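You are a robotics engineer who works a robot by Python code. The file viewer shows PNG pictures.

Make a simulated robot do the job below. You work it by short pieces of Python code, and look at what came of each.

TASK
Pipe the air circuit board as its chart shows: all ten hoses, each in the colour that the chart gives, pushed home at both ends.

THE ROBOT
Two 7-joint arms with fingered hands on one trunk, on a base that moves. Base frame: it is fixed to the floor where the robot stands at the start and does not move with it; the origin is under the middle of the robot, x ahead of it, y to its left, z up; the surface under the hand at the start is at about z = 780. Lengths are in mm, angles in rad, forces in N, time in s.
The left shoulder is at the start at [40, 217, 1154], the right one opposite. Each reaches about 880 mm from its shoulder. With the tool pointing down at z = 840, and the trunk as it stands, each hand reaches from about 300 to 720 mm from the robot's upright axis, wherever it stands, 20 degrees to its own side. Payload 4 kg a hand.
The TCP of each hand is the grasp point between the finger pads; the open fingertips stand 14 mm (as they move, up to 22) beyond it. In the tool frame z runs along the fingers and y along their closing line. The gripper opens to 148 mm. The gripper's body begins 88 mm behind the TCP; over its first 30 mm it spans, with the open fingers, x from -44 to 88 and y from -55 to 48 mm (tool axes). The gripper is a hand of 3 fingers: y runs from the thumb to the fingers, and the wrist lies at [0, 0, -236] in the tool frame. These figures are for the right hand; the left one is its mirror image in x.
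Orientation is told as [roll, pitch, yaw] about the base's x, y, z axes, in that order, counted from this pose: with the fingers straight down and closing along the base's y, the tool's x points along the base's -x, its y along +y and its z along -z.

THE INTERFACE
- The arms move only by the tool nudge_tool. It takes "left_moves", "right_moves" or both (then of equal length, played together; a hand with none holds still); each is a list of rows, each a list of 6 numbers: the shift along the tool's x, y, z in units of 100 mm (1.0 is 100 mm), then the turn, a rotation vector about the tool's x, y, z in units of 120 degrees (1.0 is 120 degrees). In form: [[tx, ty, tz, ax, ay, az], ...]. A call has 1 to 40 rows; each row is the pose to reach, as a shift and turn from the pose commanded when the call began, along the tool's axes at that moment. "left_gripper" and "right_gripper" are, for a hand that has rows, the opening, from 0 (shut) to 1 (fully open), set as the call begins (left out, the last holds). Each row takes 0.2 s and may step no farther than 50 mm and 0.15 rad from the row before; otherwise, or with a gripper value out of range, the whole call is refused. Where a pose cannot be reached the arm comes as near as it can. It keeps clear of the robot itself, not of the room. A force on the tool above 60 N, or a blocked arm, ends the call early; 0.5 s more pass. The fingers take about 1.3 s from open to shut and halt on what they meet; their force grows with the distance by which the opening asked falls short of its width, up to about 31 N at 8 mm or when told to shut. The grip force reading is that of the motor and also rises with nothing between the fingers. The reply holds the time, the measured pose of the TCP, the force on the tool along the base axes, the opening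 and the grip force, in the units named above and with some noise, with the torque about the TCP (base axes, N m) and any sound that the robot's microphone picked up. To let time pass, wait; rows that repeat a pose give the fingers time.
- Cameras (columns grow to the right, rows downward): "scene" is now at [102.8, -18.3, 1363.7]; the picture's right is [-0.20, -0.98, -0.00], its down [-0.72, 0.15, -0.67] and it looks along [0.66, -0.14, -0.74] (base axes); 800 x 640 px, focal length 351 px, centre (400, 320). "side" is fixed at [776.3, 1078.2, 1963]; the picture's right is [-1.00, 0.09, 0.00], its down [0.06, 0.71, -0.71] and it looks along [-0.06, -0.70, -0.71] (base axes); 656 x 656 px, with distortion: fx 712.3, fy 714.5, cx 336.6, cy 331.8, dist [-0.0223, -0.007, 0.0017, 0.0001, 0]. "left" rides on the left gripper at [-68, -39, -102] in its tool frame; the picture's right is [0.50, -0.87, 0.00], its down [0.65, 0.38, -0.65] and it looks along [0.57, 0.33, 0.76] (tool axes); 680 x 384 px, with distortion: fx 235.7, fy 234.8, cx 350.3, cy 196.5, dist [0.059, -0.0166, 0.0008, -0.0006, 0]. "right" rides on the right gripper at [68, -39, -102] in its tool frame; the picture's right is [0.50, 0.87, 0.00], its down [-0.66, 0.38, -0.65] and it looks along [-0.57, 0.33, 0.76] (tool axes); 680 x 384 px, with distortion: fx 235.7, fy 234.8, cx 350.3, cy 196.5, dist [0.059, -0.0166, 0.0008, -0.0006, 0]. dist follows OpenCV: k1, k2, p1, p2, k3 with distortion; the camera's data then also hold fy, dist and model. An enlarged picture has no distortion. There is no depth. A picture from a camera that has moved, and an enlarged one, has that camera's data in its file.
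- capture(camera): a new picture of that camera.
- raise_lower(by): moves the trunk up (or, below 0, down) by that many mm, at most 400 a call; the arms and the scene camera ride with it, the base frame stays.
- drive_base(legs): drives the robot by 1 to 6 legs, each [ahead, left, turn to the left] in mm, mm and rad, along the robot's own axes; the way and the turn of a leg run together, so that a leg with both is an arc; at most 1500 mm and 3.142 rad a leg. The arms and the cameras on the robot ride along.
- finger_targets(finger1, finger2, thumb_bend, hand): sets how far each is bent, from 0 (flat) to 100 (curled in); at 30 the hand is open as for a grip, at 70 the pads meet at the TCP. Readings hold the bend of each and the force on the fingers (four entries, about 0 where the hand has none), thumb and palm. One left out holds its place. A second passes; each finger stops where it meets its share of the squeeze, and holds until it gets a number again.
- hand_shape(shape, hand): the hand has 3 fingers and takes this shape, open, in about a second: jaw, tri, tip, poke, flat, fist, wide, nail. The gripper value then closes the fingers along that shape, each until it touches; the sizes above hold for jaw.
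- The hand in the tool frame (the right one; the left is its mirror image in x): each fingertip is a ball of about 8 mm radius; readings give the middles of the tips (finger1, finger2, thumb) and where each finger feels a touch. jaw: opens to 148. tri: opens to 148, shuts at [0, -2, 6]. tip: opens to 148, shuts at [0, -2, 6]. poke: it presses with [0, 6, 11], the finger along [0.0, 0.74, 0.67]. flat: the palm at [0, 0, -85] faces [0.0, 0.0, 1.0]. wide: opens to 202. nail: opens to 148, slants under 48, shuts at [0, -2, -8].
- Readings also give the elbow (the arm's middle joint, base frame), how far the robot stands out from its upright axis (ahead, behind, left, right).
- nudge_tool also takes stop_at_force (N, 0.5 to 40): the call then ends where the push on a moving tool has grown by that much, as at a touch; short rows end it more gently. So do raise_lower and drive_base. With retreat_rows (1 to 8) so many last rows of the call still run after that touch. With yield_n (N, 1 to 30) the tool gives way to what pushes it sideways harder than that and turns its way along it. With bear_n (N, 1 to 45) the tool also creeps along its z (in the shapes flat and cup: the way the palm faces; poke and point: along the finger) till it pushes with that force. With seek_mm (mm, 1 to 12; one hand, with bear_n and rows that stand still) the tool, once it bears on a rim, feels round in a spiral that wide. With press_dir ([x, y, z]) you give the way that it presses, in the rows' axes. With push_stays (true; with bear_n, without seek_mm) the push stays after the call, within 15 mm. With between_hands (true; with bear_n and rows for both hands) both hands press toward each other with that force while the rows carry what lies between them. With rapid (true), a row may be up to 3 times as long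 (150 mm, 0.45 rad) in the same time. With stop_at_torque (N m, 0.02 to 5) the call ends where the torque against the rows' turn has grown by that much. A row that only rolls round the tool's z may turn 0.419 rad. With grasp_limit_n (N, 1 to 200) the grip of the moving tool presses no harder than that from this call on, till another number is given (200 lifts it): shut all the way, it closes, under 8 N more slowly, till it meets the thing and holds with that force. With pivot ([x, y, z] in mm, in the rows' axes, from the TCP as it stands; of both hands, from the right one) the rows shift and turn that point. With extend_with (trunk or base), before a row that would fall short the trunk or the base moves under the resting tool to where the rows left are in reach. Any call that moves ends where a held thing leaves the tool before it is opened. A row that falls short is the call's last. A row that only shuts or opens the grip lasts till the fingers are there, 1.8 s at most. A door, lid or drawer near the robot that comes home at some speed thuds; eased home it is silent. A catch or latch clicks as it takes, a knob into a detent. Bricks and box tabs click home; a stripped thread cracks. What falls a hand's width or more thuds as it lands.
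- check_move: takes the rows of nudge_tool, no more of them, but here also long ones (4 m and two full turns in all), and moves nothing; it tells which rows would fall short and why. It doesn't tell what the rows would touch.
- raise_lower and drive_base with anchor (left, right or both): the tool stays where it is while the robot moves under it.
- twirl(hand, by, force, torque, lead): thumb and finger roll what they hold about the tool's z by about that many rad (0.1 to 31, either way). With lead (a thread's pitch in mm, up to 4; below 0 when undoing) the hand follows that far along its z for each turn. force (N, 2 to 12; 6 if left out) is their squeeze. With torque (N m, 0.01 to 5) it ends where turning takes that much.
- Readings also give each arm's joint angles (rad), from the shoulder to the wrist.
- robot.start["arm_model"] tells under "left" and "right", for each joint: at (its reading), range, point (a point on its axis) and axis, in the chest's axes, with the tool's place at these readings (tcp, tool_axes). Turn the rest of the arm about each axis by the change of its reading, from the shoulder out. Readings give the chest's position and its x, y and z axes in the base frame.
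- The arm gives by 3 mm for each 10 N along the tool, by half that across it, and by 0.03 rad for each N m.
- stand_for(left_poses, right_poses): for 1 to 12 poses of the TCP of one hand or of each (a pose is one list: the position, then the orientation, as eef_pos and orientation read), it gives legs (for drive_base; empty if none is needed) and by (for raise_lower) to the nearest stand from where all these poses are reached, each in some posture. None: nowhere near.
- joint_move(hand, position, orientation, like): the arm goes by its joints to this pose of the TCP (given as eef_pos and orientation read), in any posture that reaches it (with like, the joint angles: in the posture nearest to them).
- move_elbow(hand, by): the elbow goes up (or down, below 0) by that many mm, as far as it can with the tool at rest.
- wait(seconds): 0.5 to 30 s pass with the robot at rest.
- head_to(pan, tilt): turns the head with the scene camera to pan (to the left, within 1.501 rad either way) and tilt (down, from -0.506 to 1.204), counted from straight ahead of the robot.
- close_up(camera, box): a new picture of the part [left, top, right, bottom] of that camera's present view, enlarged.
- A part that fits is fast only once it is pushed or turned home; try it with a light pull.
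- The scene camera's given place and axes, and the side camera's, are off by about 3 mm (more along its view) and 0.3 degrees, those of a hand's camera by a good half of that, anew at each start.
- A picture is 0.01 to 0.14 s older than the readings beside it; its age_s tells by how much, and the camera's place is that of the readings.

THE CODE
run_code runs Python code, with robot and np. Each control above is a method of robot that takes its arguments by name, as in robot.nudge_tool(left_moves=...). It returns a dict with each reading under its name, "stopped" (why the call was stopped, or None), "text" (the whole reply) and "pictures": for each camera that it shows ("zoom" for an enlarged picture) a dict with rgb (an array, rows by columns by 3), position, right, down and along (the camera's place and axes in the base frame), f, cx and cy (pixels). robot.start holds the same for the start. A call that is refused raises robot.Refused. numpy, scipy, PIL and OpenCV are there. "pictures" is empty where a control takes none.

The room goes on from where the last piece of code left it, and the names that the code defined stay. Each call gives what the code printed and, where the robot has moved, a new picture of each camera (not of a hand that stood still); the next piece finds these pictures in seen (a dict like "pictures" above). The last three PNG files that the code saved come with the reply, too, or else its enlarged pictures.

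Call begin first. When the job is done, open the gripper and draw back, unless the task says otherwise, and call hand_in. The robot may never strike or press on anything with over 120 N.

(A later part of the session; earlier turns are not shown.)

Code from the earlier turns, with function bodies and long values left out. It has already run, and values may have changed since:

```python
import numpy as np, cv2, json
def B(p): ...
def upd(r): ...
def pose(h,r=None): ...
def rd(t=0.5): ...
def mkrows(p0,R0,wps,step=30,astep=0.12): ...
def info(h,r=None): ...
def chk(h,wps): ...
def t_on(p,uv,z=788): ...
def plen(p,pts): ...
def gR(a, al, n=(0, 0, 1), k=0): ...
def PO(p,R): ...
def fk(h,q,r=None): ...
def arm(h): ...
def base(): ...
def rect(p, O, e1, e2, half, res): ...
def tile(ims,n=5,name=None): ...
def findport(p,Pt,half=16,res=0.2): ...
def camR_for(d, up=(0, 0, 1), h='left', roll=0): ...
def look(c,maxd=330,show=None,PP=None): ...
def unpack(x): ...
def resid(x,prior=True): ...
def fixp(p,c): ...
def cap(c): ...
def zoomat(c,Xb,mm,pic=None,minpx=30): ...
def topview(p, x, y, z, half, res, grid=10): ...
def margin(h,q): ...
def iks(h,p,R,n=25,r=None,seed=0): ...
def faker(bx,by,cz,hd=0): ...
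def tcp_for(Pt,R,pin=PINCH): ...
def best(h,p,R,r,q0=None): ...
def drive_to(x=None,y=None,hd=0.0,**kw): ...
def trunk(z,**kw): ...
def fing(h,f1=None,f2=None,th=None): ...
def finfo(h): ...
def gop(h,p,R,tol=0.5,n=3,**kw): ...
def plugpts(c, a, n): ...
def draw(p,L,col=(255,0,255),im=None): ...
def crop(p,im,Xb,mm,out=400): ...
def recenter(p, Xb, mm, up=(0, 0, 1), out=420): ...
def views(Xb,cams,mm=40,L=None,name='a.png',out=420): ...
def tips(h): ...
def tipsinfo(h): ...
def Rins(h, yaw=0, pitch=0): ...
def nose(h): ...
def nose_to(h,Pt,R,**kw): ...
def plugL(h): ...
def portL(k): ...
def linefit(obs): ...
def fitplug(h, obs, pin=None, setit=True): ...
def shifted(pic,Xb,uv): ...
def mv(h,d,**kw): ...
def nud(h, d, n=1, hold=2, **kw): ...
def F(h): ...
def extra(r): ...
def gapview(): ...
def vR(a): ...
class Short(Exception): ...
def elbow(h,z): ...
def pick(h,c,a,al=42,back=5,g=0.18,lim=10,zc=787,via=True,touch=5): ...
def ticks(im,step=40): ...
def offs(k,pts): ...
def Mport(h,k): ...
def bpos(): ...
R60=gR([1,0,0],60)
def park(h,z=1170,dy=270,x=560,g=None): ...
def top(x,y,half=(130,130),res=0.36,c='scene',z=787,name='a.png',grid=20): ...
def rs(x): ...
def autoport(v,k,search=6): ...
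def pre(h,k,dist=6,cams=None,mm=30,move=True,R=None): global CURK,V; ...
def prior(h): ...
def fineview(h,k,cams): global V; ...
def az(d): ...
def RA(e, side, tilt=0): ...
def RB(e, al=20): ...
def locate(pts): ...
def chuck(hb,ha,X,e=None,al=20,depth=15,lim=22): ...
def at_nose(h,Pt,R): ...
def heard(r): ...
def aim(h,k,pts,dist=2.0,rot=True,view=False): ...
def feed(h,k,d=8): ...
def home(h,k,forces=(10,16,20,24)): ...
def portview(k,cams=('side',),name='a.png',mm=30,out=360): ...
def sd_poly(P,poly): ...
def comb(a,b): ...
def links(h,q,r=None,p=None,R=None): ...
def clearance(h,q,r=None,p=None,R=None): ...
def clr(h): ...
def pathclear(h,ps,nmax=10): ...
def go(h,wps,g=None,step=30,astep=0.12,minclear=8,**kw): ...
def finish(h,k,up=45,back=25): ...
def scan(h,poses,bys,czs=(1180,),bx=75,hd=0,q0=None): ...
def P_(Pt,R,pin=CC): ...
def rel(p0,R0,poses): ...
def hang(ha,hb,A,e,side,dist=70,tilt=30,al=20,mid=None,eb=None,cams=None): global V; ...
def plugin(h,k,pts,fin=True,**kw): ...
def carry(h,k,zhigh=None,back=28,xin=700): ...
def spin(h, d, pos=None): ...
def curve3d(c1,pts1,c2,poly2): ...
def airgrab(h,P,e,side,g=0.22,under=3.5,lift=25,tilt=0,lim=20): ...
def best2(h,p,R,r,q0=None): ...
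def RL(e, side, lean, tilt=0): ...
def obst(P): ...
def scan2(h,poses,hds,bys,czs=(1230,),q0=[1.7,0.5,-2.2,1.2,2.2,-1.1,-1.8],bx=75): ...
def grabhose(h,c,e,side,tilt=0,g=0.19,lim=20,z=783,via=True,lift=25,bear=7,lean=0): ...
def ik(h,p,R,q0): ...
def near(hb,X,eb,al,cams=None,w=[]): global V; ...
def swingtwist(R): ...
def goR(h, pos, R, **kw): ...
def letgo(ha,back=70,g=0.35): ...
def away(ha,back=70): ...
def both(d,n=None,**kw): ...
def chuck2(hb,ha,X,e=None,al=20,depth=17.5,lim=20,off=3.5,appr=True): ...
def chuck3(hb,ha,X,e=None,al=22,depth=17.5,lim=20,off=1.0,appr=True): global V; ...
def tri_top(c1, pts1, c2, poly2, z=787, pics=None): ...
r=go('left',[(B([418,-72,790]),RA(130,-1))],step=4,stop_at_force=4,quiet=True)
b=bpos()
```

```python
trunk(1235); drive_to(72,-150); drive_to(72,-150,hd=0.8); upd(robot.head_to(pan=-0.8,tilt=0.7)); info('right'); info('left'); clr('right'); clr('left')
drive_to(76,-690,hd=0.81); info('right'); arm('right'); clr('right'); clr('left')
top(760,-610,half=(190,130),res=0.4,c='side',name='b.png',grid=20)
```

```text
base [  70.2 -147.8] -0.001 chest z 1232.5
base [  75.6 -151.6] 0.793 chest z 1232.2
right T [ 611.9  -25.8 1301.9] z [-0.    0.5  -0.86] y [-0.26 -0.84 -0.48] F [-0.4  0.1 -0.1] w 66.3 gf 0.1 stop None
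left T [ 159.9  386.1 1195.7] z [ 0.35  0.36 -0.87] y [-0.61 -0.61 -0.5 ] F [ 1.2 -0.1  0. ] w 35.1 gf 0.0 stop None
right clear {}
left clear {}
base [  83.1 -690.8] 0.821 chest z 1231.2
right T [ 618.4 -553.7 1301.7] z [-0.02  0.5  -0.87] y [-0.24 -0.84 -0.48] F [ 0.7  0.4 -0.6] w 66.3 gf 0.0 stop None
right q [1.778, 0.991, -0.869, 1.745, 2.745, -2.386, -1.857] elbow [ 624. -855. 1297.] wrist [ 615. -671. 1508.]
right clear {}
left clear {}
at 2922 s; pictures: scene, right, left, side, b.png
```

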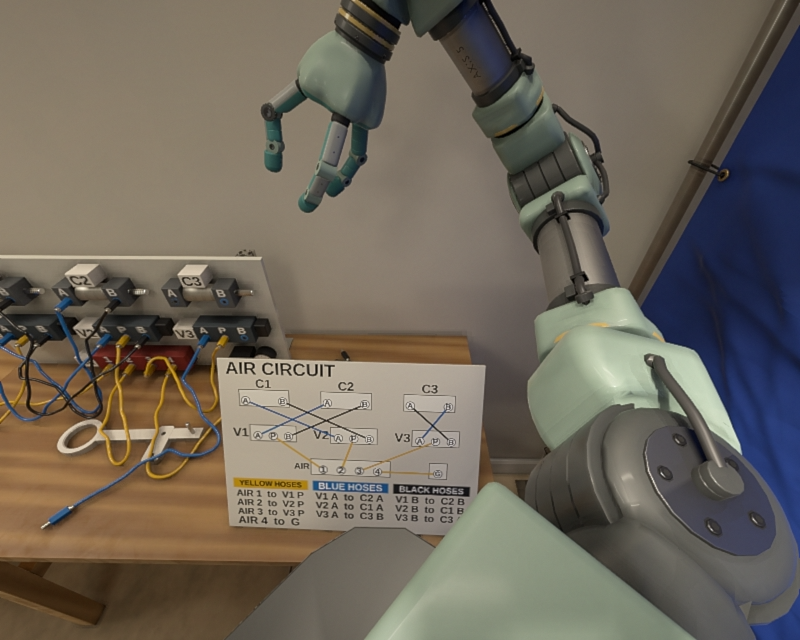

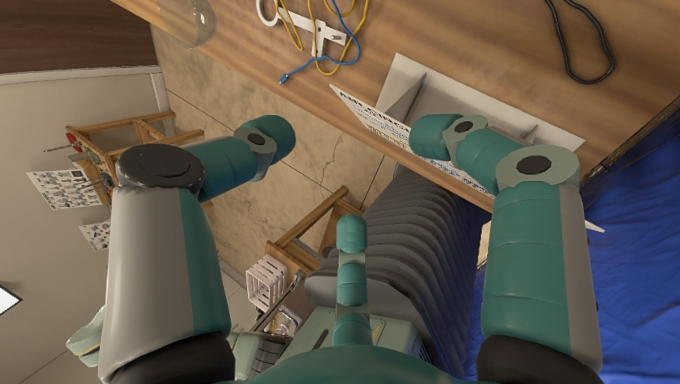

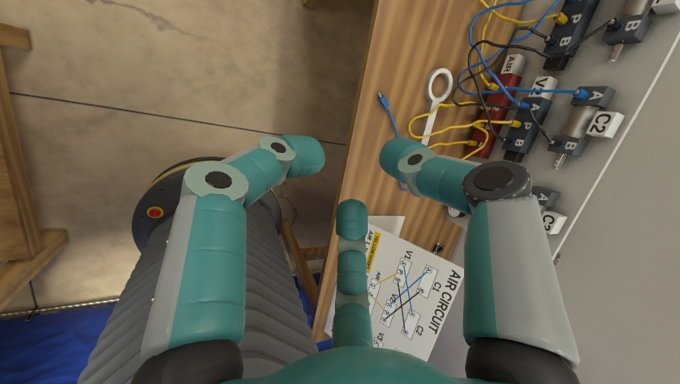

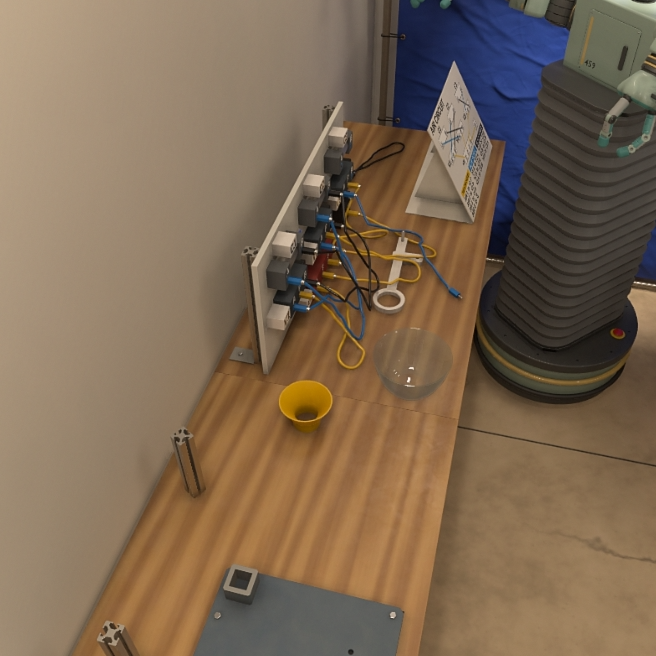

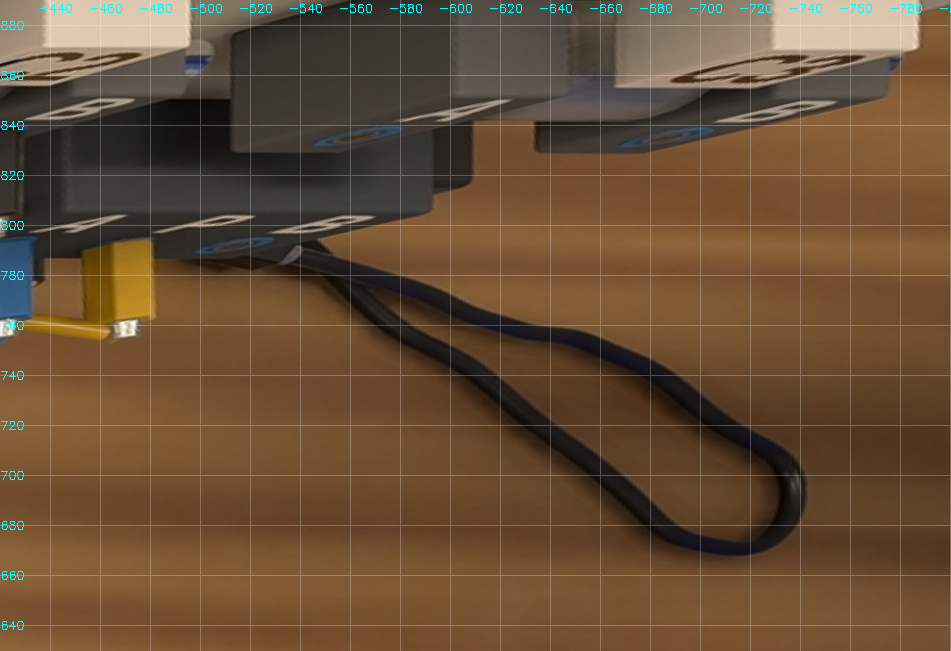

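```python
goR('right',[700,-580,1150],RA(60,1),g=0.19); arm('right'); clr('right')
goR('right',[740,-560,980],RA(60,1)); info('right'); arm('right'); clr('right')
top(770,-590,half=(190,130),res=0.4,c='right',name='b.png',grid=20)
```

```text
right q [2.265, 0.89, -2.169, 1.532, 2.594, -1.894, 2.454] elbow [ 601. -846. 1379.] wrist [ 695. -583. 1389.]
right clear {}
right T [ 739.5 -561.7  979.5] z [-0. -0. -1.] y [ 0.87 -0.5  -0.  ] F [0.4 0.7 0.5] w 27.5 gf 0.0 stop None
right q [1.855, 0.883, -2.105, 1.428, 2.251, -1.538, 2.25] elbow [ 629. -812. 1289.] wrist [ 735. -563. 1219.]
right clear {}
at 2936 s; pictures: scene, right, side, b.png
```

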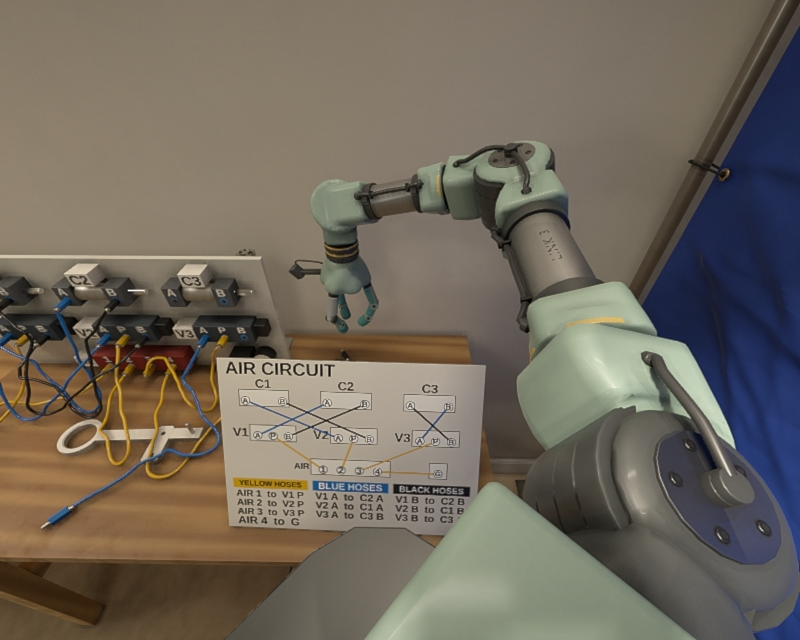

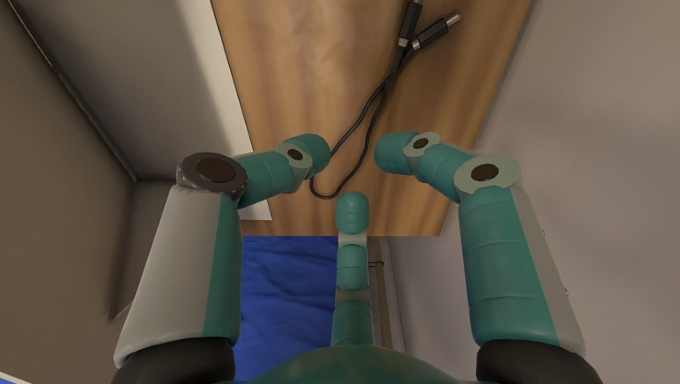

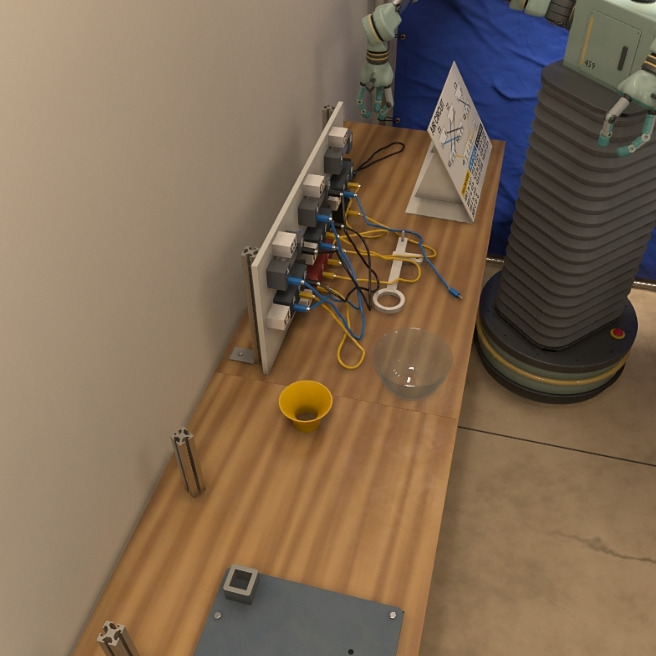

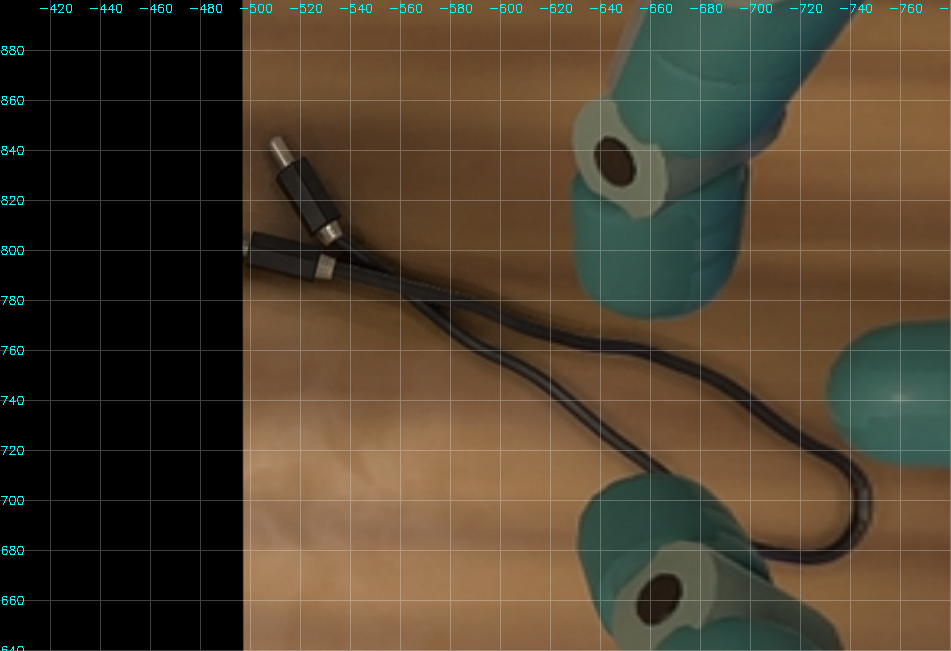

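```python
goR('right',[750,-682,885],RA(63,1)); info('right'); arm('right'); clr('right')
top(745,-660,half=(110,80),res=0.25,c='right',name='b.png',grid=10)
```

```text
right T [ 751.  -681.2  886. ] z [ 0. -0. -1.] y [ 0.89 -0.46  0.  ] F [0.6 0.2 1.2] w 27.5 gf 0.1 stop None
right q [1.688, 1.155, -2.105, 1.548, 2.007, -1.347, 2.039] elbow [ 622. -907. 1237.] wrist [ 746. -684. 1125.]
right clear {}
at 2937 s; pictures: scene, right, side, b.png
```

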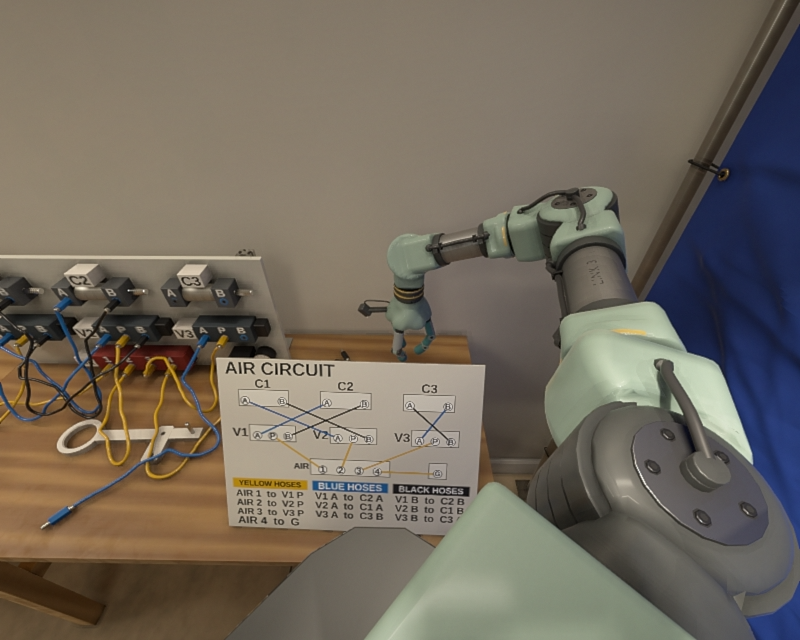

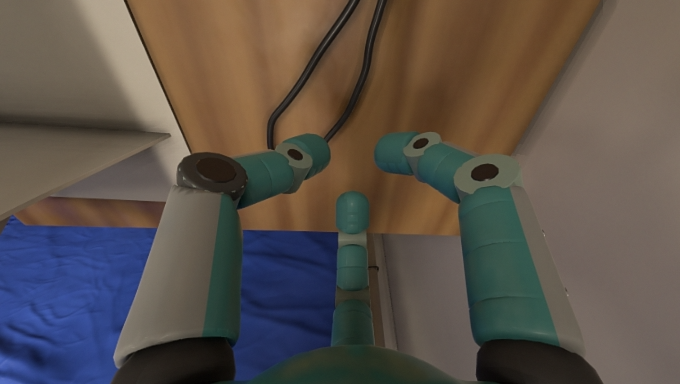

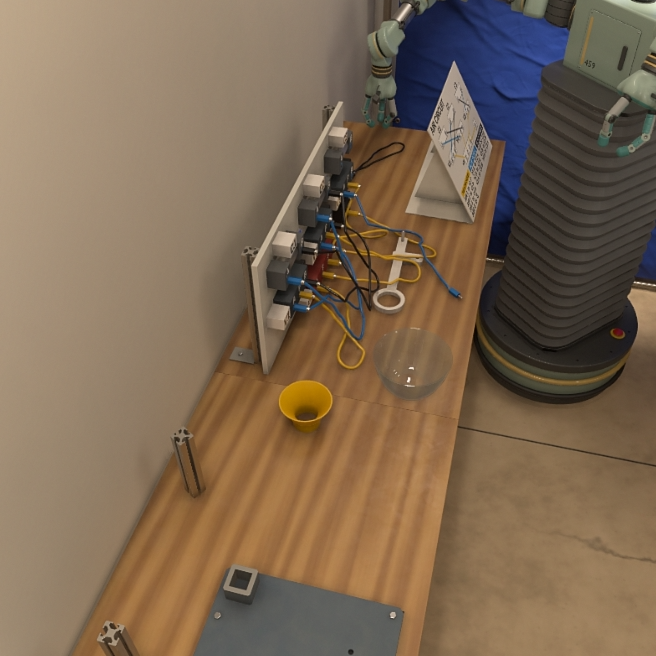

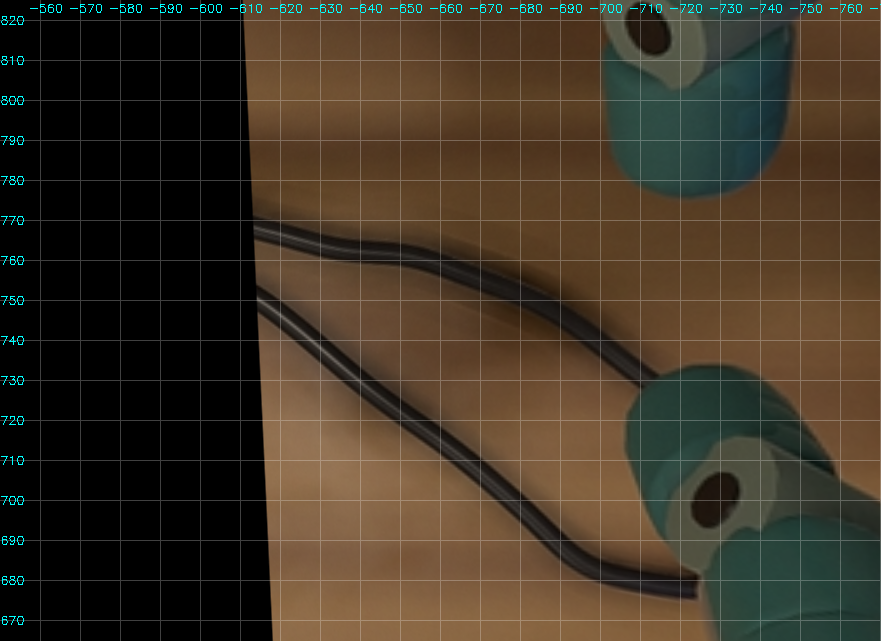

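```python
grabhose('right',(749.5,-685.5),62,1,via=False,lift=40); finfo('right'); arm('right'); clr('right')
```

```text
right clear {}
down: tips [[768.4, -674.9, 787.9], [750.2, -708.9, 787.5], [730.9, -676.1, 788.0]] F [ 0.  -0.   5.2] [2.4, 3.1, 0.1, 0.0, 1.4, 0.0]
shut z [790.1 791.2 788.7] [-0.2  0.3  7.8]
right clear {}
tips [[4.6, 3.9, 6.4], [-3.4, 3.9, 5.4], [-0.2, -6.7, 7.8]] w 0.0 None
right bend [71.0, 71.0, 70.0] tips [[4.6, 3.9, 6.4], [-3.4, 3.9, 5.4], [-0.2, -6.7, 7.8]] ff [0.0, 0.1, 0.0, 0.0, 0.0, 0.0] gf 20.0 []
right q [1.546, 1.122, -2.096, 1.48, 1.941, -1.197, 1.986] elbow [ 624. -896. 1217.] wrist [ 746. -689. 1074.]
right clear {}
at 2949 s; pictures: scene, right, side
```

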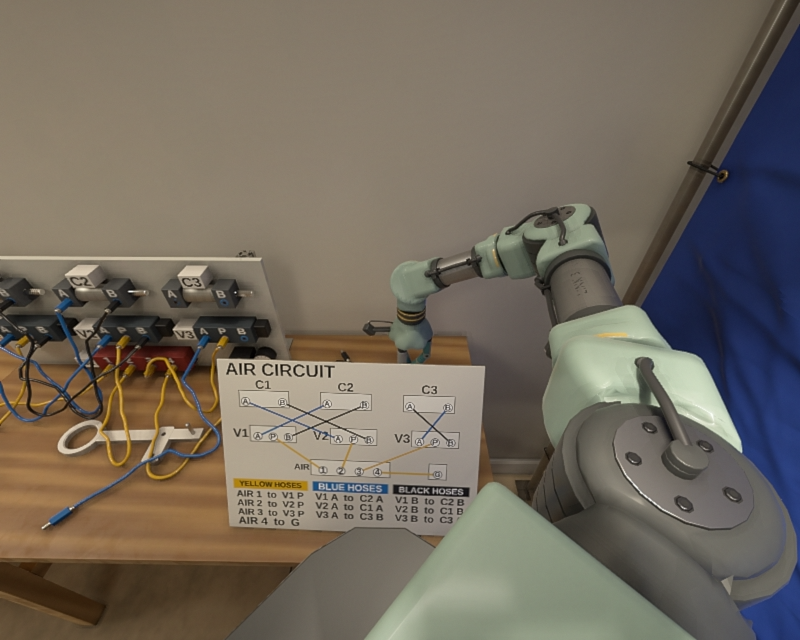

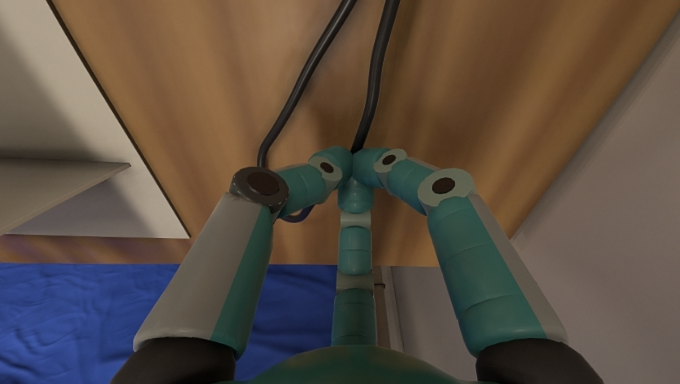

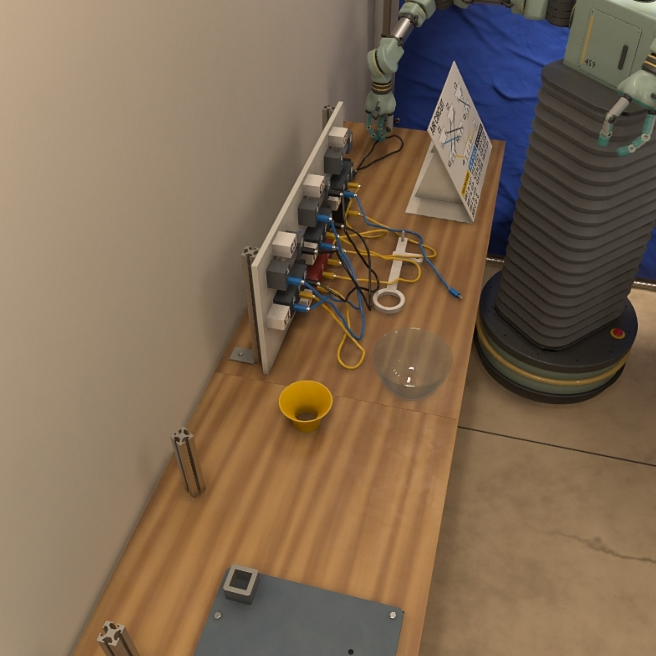

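```python
go('right',[(B([745,-650,930]),RA(64,1)),(B([735,-610,1040]),RA(70,1))],step=15,quiet=True); info('right'); arm('right'); clr('right')
V=views(B([750,-600,920]),['side','scene'],190,out=480)
```

```text
right T [ 733.8 -611.  1038.8] z [-0. -0. -1.] y [ 0.94 -0.34 -0.  ] F [ 0.1 -0.1  0.1] w 0.0 gf 19.9 stop None
right q [1.997, 1.021, -2.079, 1.55, 2.323, -1.726, 2.149] elbow [ 621. -868. 1309.] wrist [ 730. -612. 1279.]
right clear {}
at 2953 s; pictures: scene, right, side, a.png
```

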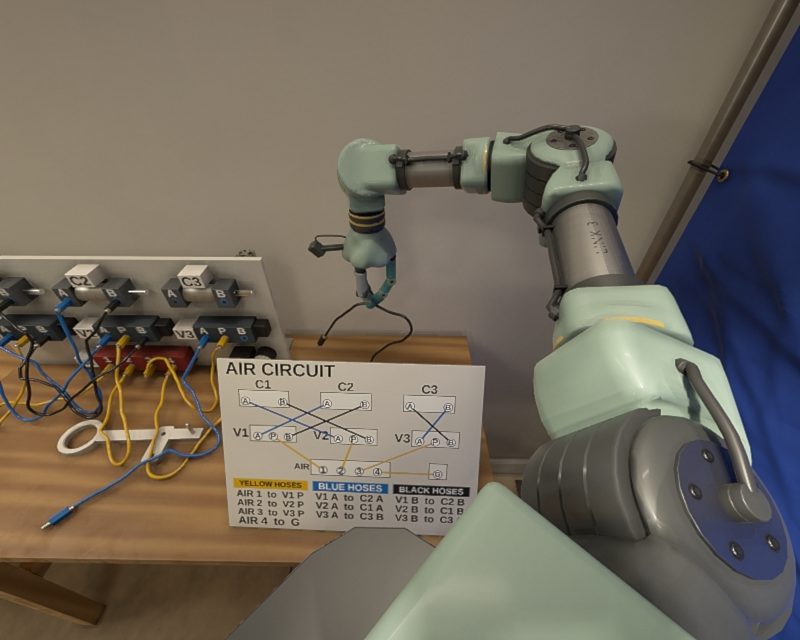

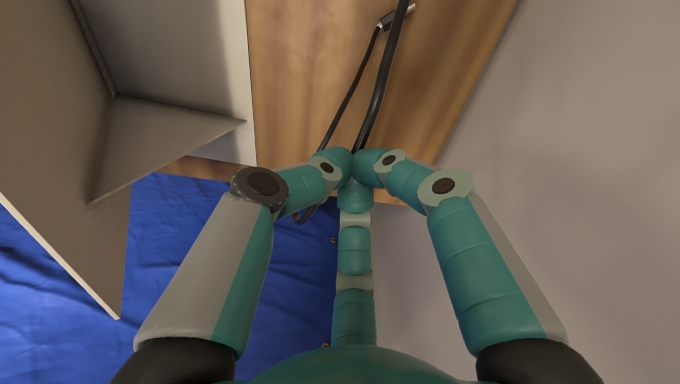

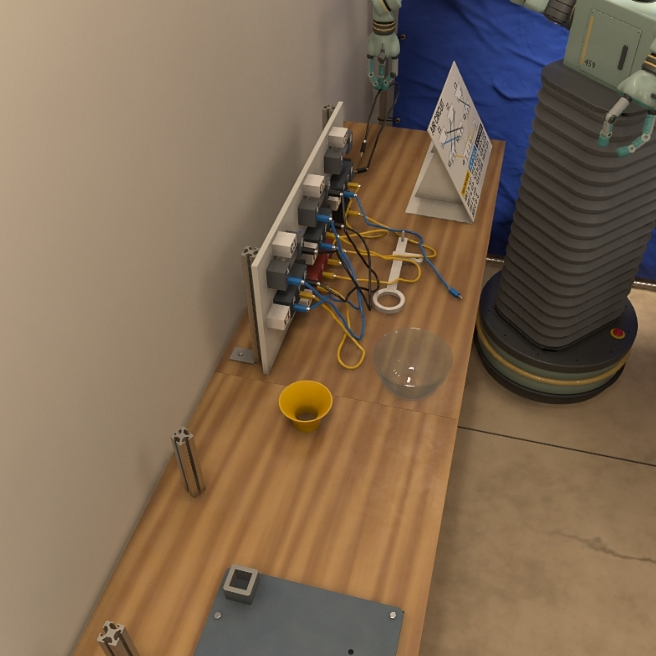

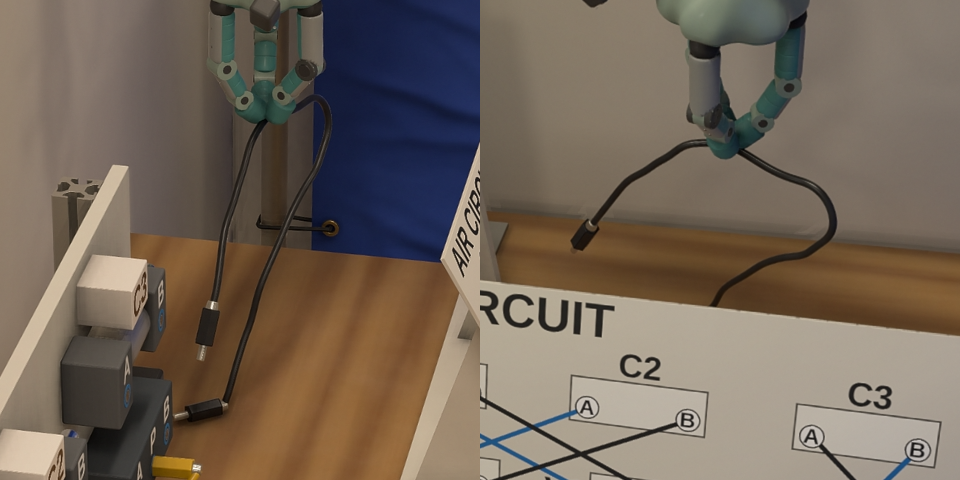

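```python
go('right',[(B([700,-580,1130]),RA(80,1))],step=15,quiet=True)
trunk(1328)
go('right',[(B([660,-520,1265]),RA(100,1,10))],step=15,quiet=True); info('right'); arm('right'); clr('right')
V=views(B([660,-500,1080]),['side','scene'],250,out=480)
```

```text
right T [ 660.2 -521.  1265.2] z [-0.03  0.17 -0.98] y [0.98 0.18 0.  ] F [-0.5 -0.2 -0.4] w 0.0 gf 20.4 stop None
right q [2.14, 0.897, -1.888, 1.6, 2.543, -1.841, 1.892] elbow [ 610. -835. 1456.] wrist [ 662. -564. 1501.]
right clear {}
at 2960 s; pictures: scene, right, left, side, a.png
```

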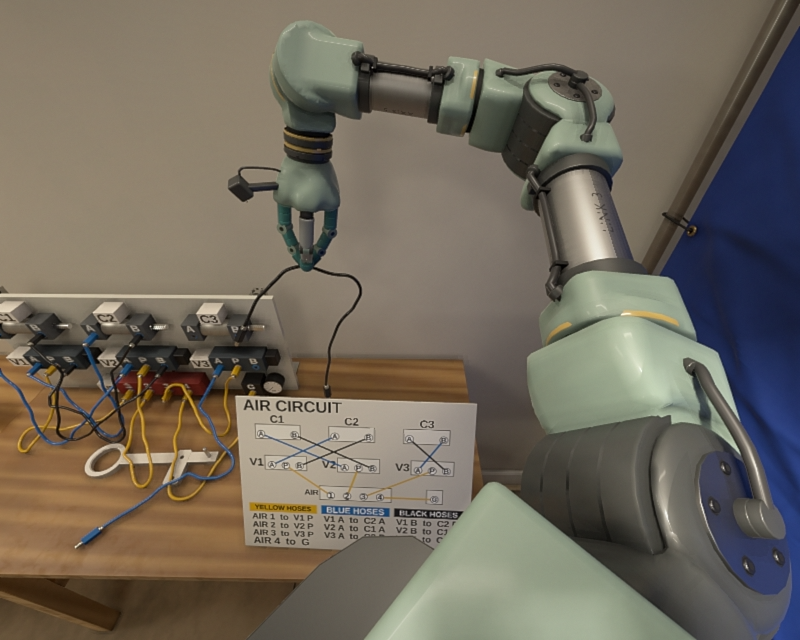

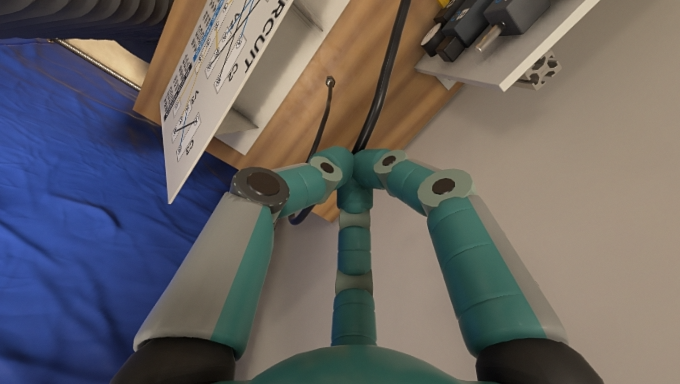

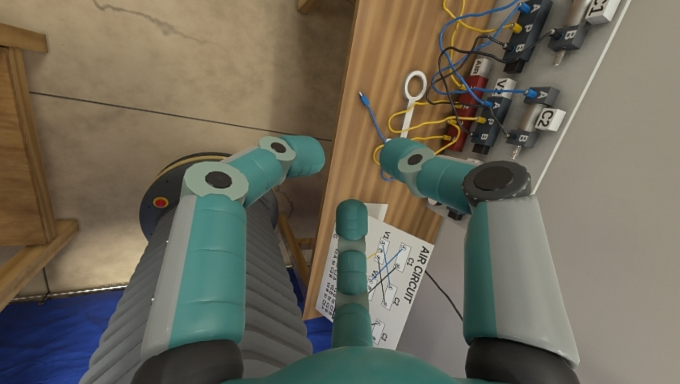

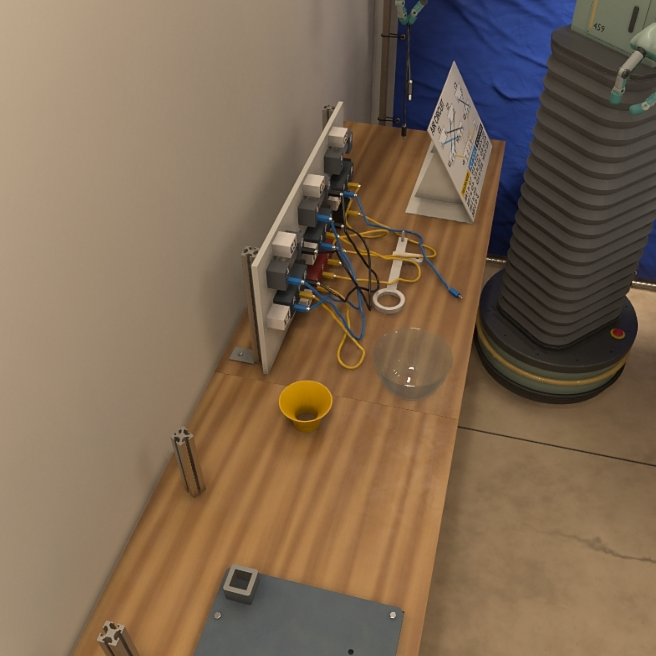

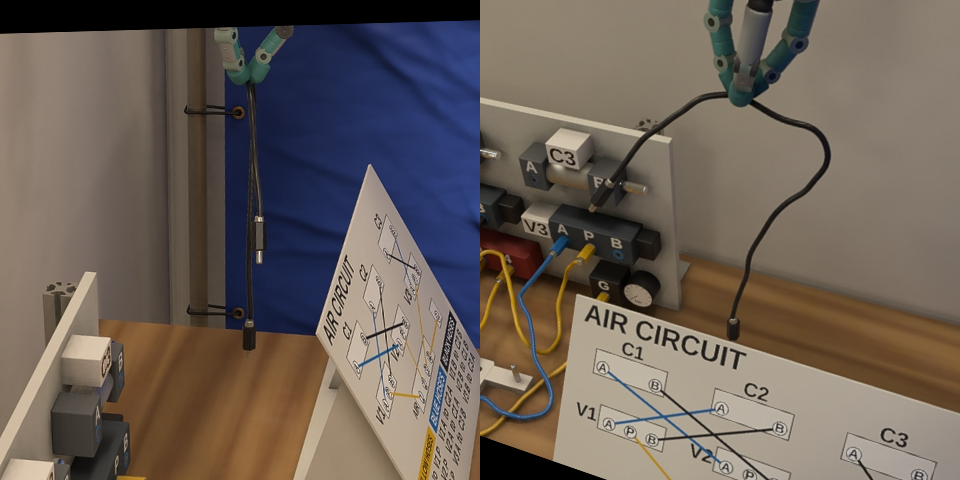

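```python
go('right',[(B([635,-520,1268]),RA(100,1,10))],step=10,quiet=True)
drive_to(76,-400,hd=0.81); info('right')
go('right',[(B([540,-230,1268]),RA(100,1,10))],step=12,quiet=True)
drive_to(76,-300,hd=0.4,anchor='right'); drive_to(75,-220,hd=0,anchor='right'); upd(robot.head_to(pan=0,tilt=0.7)); info('right'); arm('right'); info('left'); arm('left')
V=views(B([540,-200,1100]),['side','scene'],230,out=480)
```

```text
base [  79.  -402.5] 0.821 chest z 1327.6
right T [ 629.6 -229.7 1269.7] z [-0.03  0.17 -0.99] y [0.98 0.17 0.  ] F [-0.4 -0.4 -0.4] w 0.0 gf 19.6 stop None
base [  74.1 -298.5] 0.406 chest z 1327.2
base [  78.6 -217.2] -0.008 chest z 1327.7
right T [ 540.1 -228.  1266.1] z [-0.03  0.17 -0.98] y [0.99 0.17 0.  ] F [ 0.8  0.5 -0.3] w 0.0 gf 20.0 stop None
right q [2.035, 0.333, -1.688, 1.637, 2.608, -1.709, 1.618] elbow [ 434. -526. 1485.] wrist [ 541. -268. 1500.]
left T [ 519.6   97.  1291.8] z [ 0.5  -0.   -0.87] y [-0.87  0.01 -0.5 ] F [0.2 0.4 0.2] w 35.1 gf 0.1 stop None
left q [2.173, 1.187, -1.642, 2.251, 2.196, -1.888, -1.477] elbow [ 256.  327. 1418.] wrist [ 397.   98. 1496.]
at 2985 s; pictures: scene, right, left, side, a.png
```

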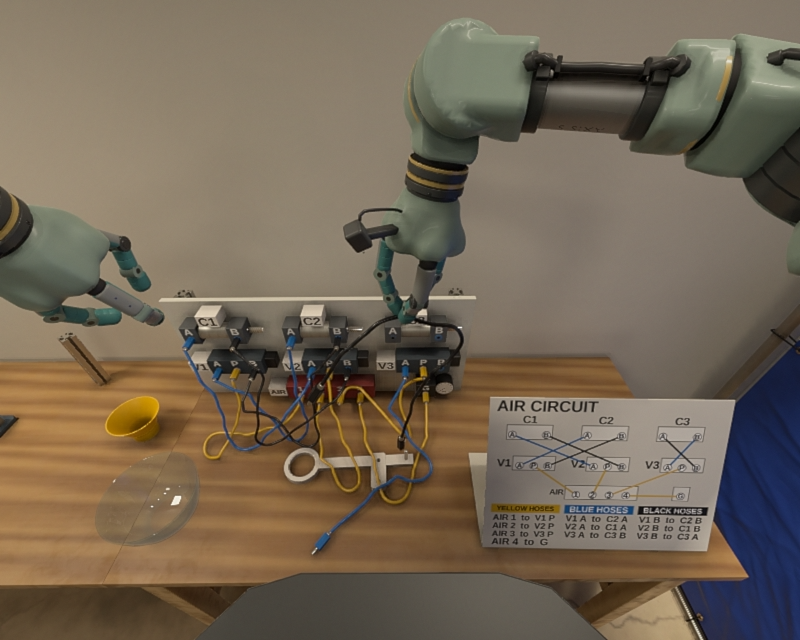

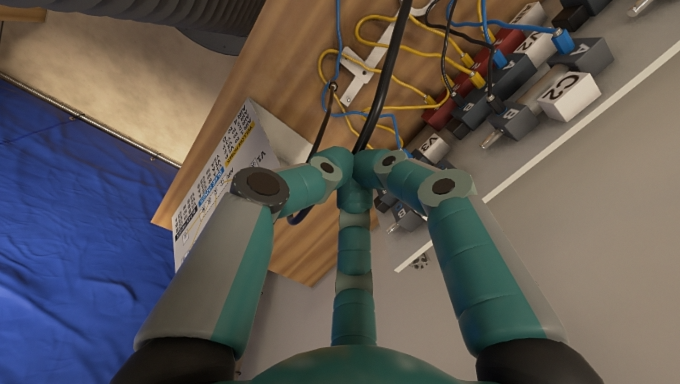

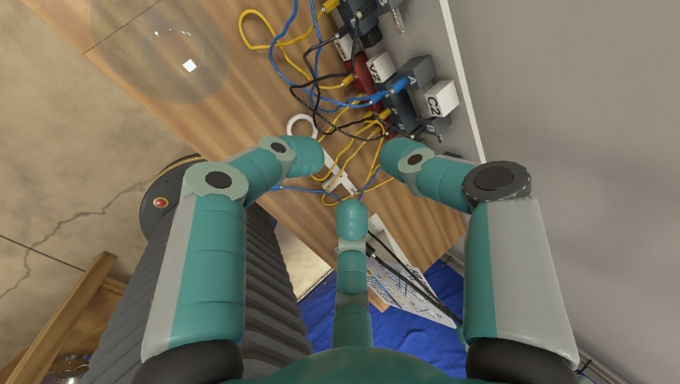

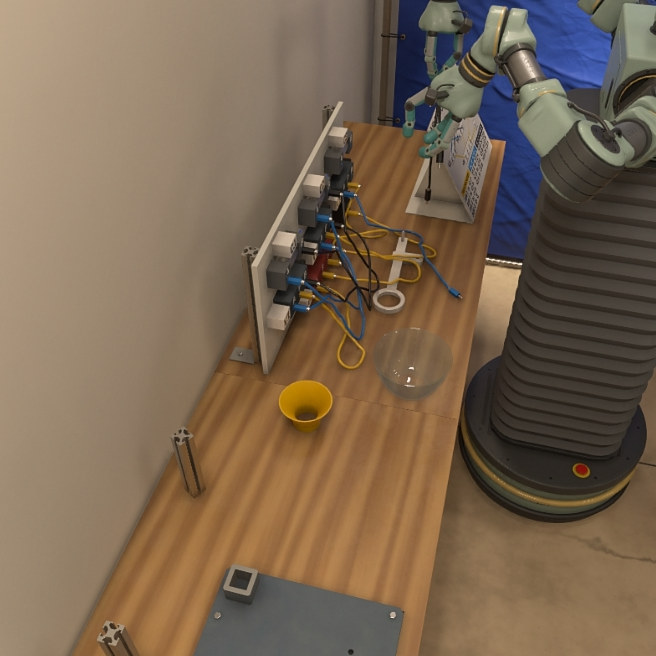

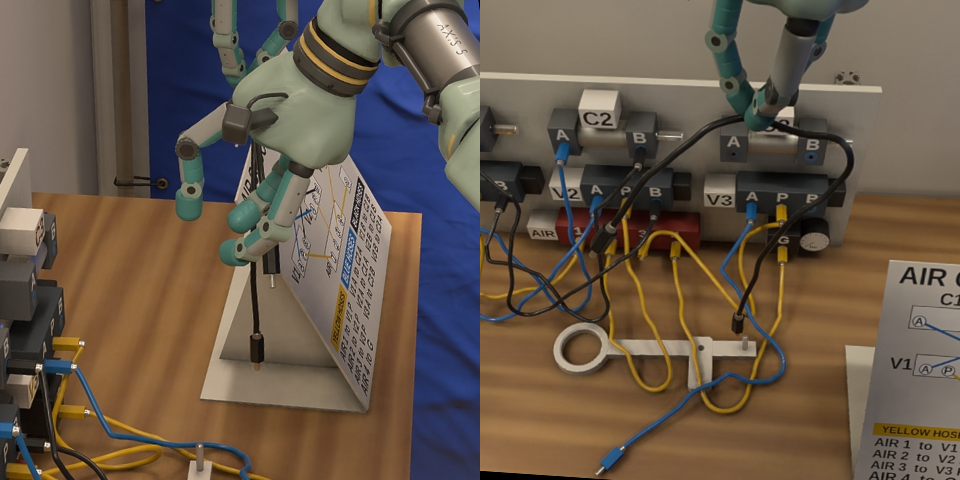

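```python
go('left',[(B([500,130,1300]),R60)],quiet=True)
go('right',[(B([530,-230,1270]),RA(100,1,40))],step=10,astep=0.06,quiet=True); rd(2); info('right'); arm('right'); clr('right')
V=views(B([520,-170,1150]),['side','scene','left'],90,out=400)
```

```text
right T [ 528.9 -231.2 1269.4] z [-0.11  0.63 -0.77] y [0.99 0.17 0.  ] F [ 0.9 -0.3 -1.3] w 0.0 gf 19.9 stop None
right q [1.761, 0.613, -1.44, 1.787, 2.536, -1.382, 1.377] elbow [ 423. -621. 1394.] wrist [ 549. -379. 1455.]
right clear {}
at 2992 s; pictures: scene, right, left, side, a.png
```

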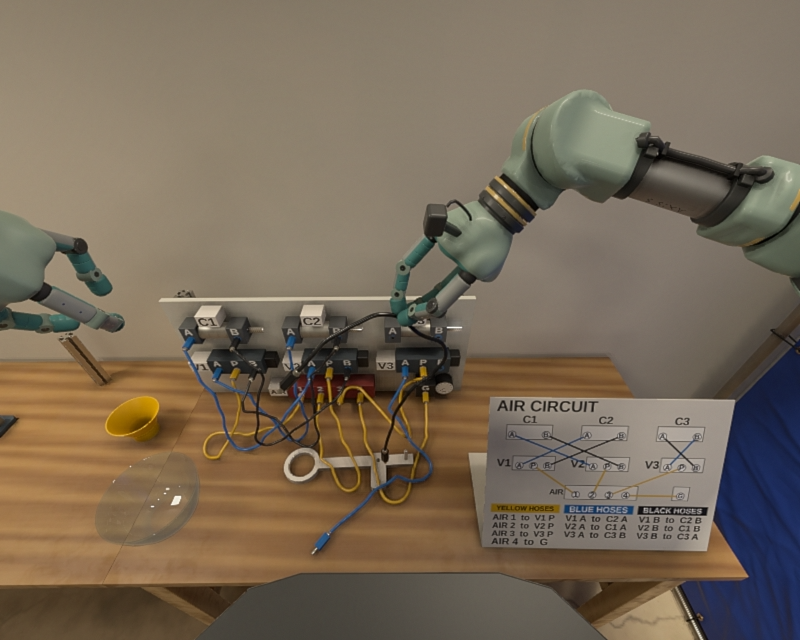

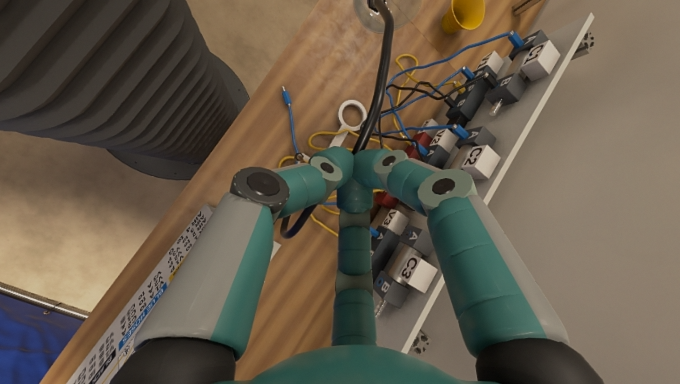

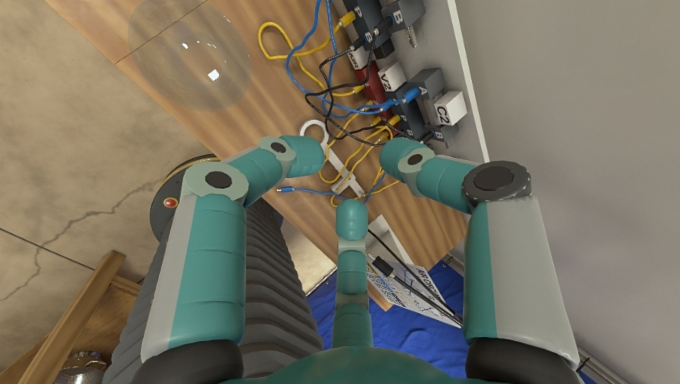

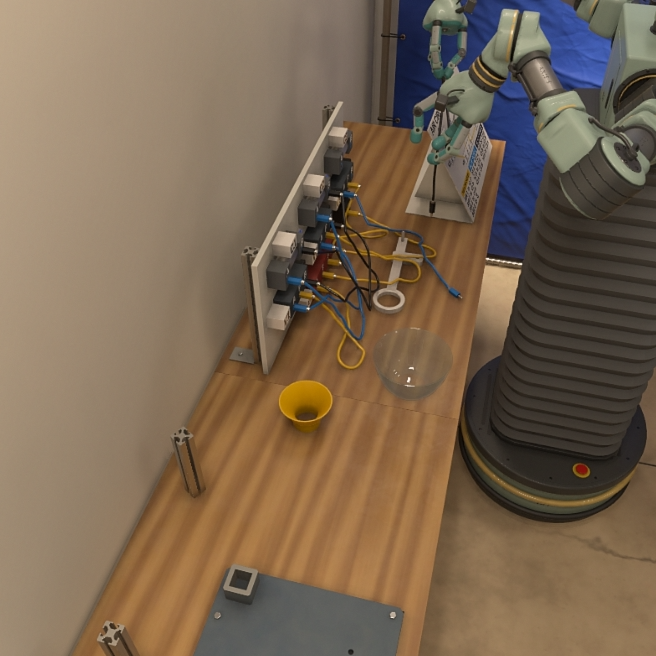

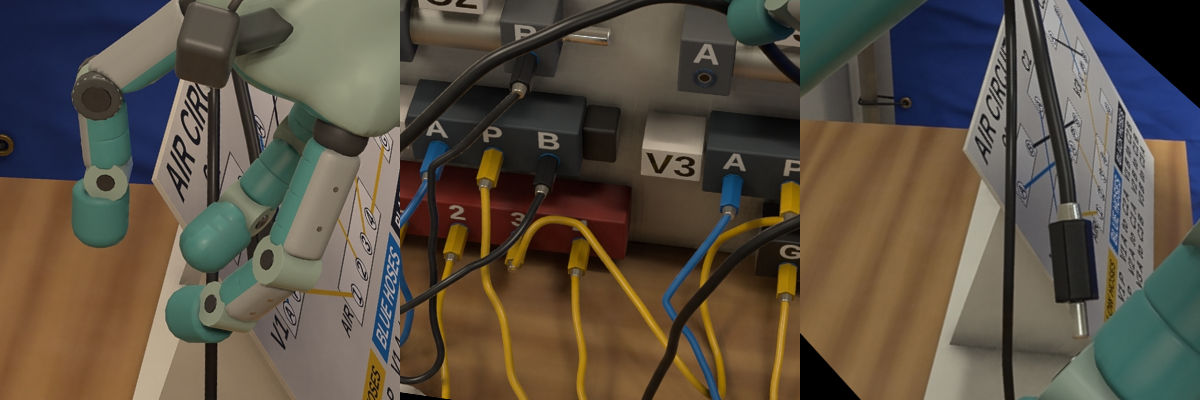

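```python
go('left',[(B([480,200,1300]),R60)],quiet=True)
go('right',[(B([445,-270,1270]),RA(92,1,0))],step=10,astep=0.06,quiet=True)
trunk(1235); rd(1.5); info('right'); arm('right'); clr('right'); info('left'); clr('left')
V=views(B([445,-240,1000]),['side','scene','left'],220,out=400)
```

```text
right T [ 444.5 -269.4 1177.7] z [-0. -0. -1.] y [ 1.    0.04 -0.  ] F [-0.6 -0.7 -0.2] w 0.0 gf 20.0 stop None
right q [2.232, 0.38, -1.772, 1.998, 2.662, -1.665, 1.957] elbow [ 393. -541. 1450.] wrist [ 439. -267. 1416.]
right clear {}
left T [ 481.   201.  1207.5] z [ 0.5  -0.   -0.86] y [-0.86 -0.   -0.5 ] F [-0.2  0.3 -0.2] w 35.1 gf 0.1 stop None
left clear {}
at 3002 s; pictures: scene, right, left, side, a.png
```

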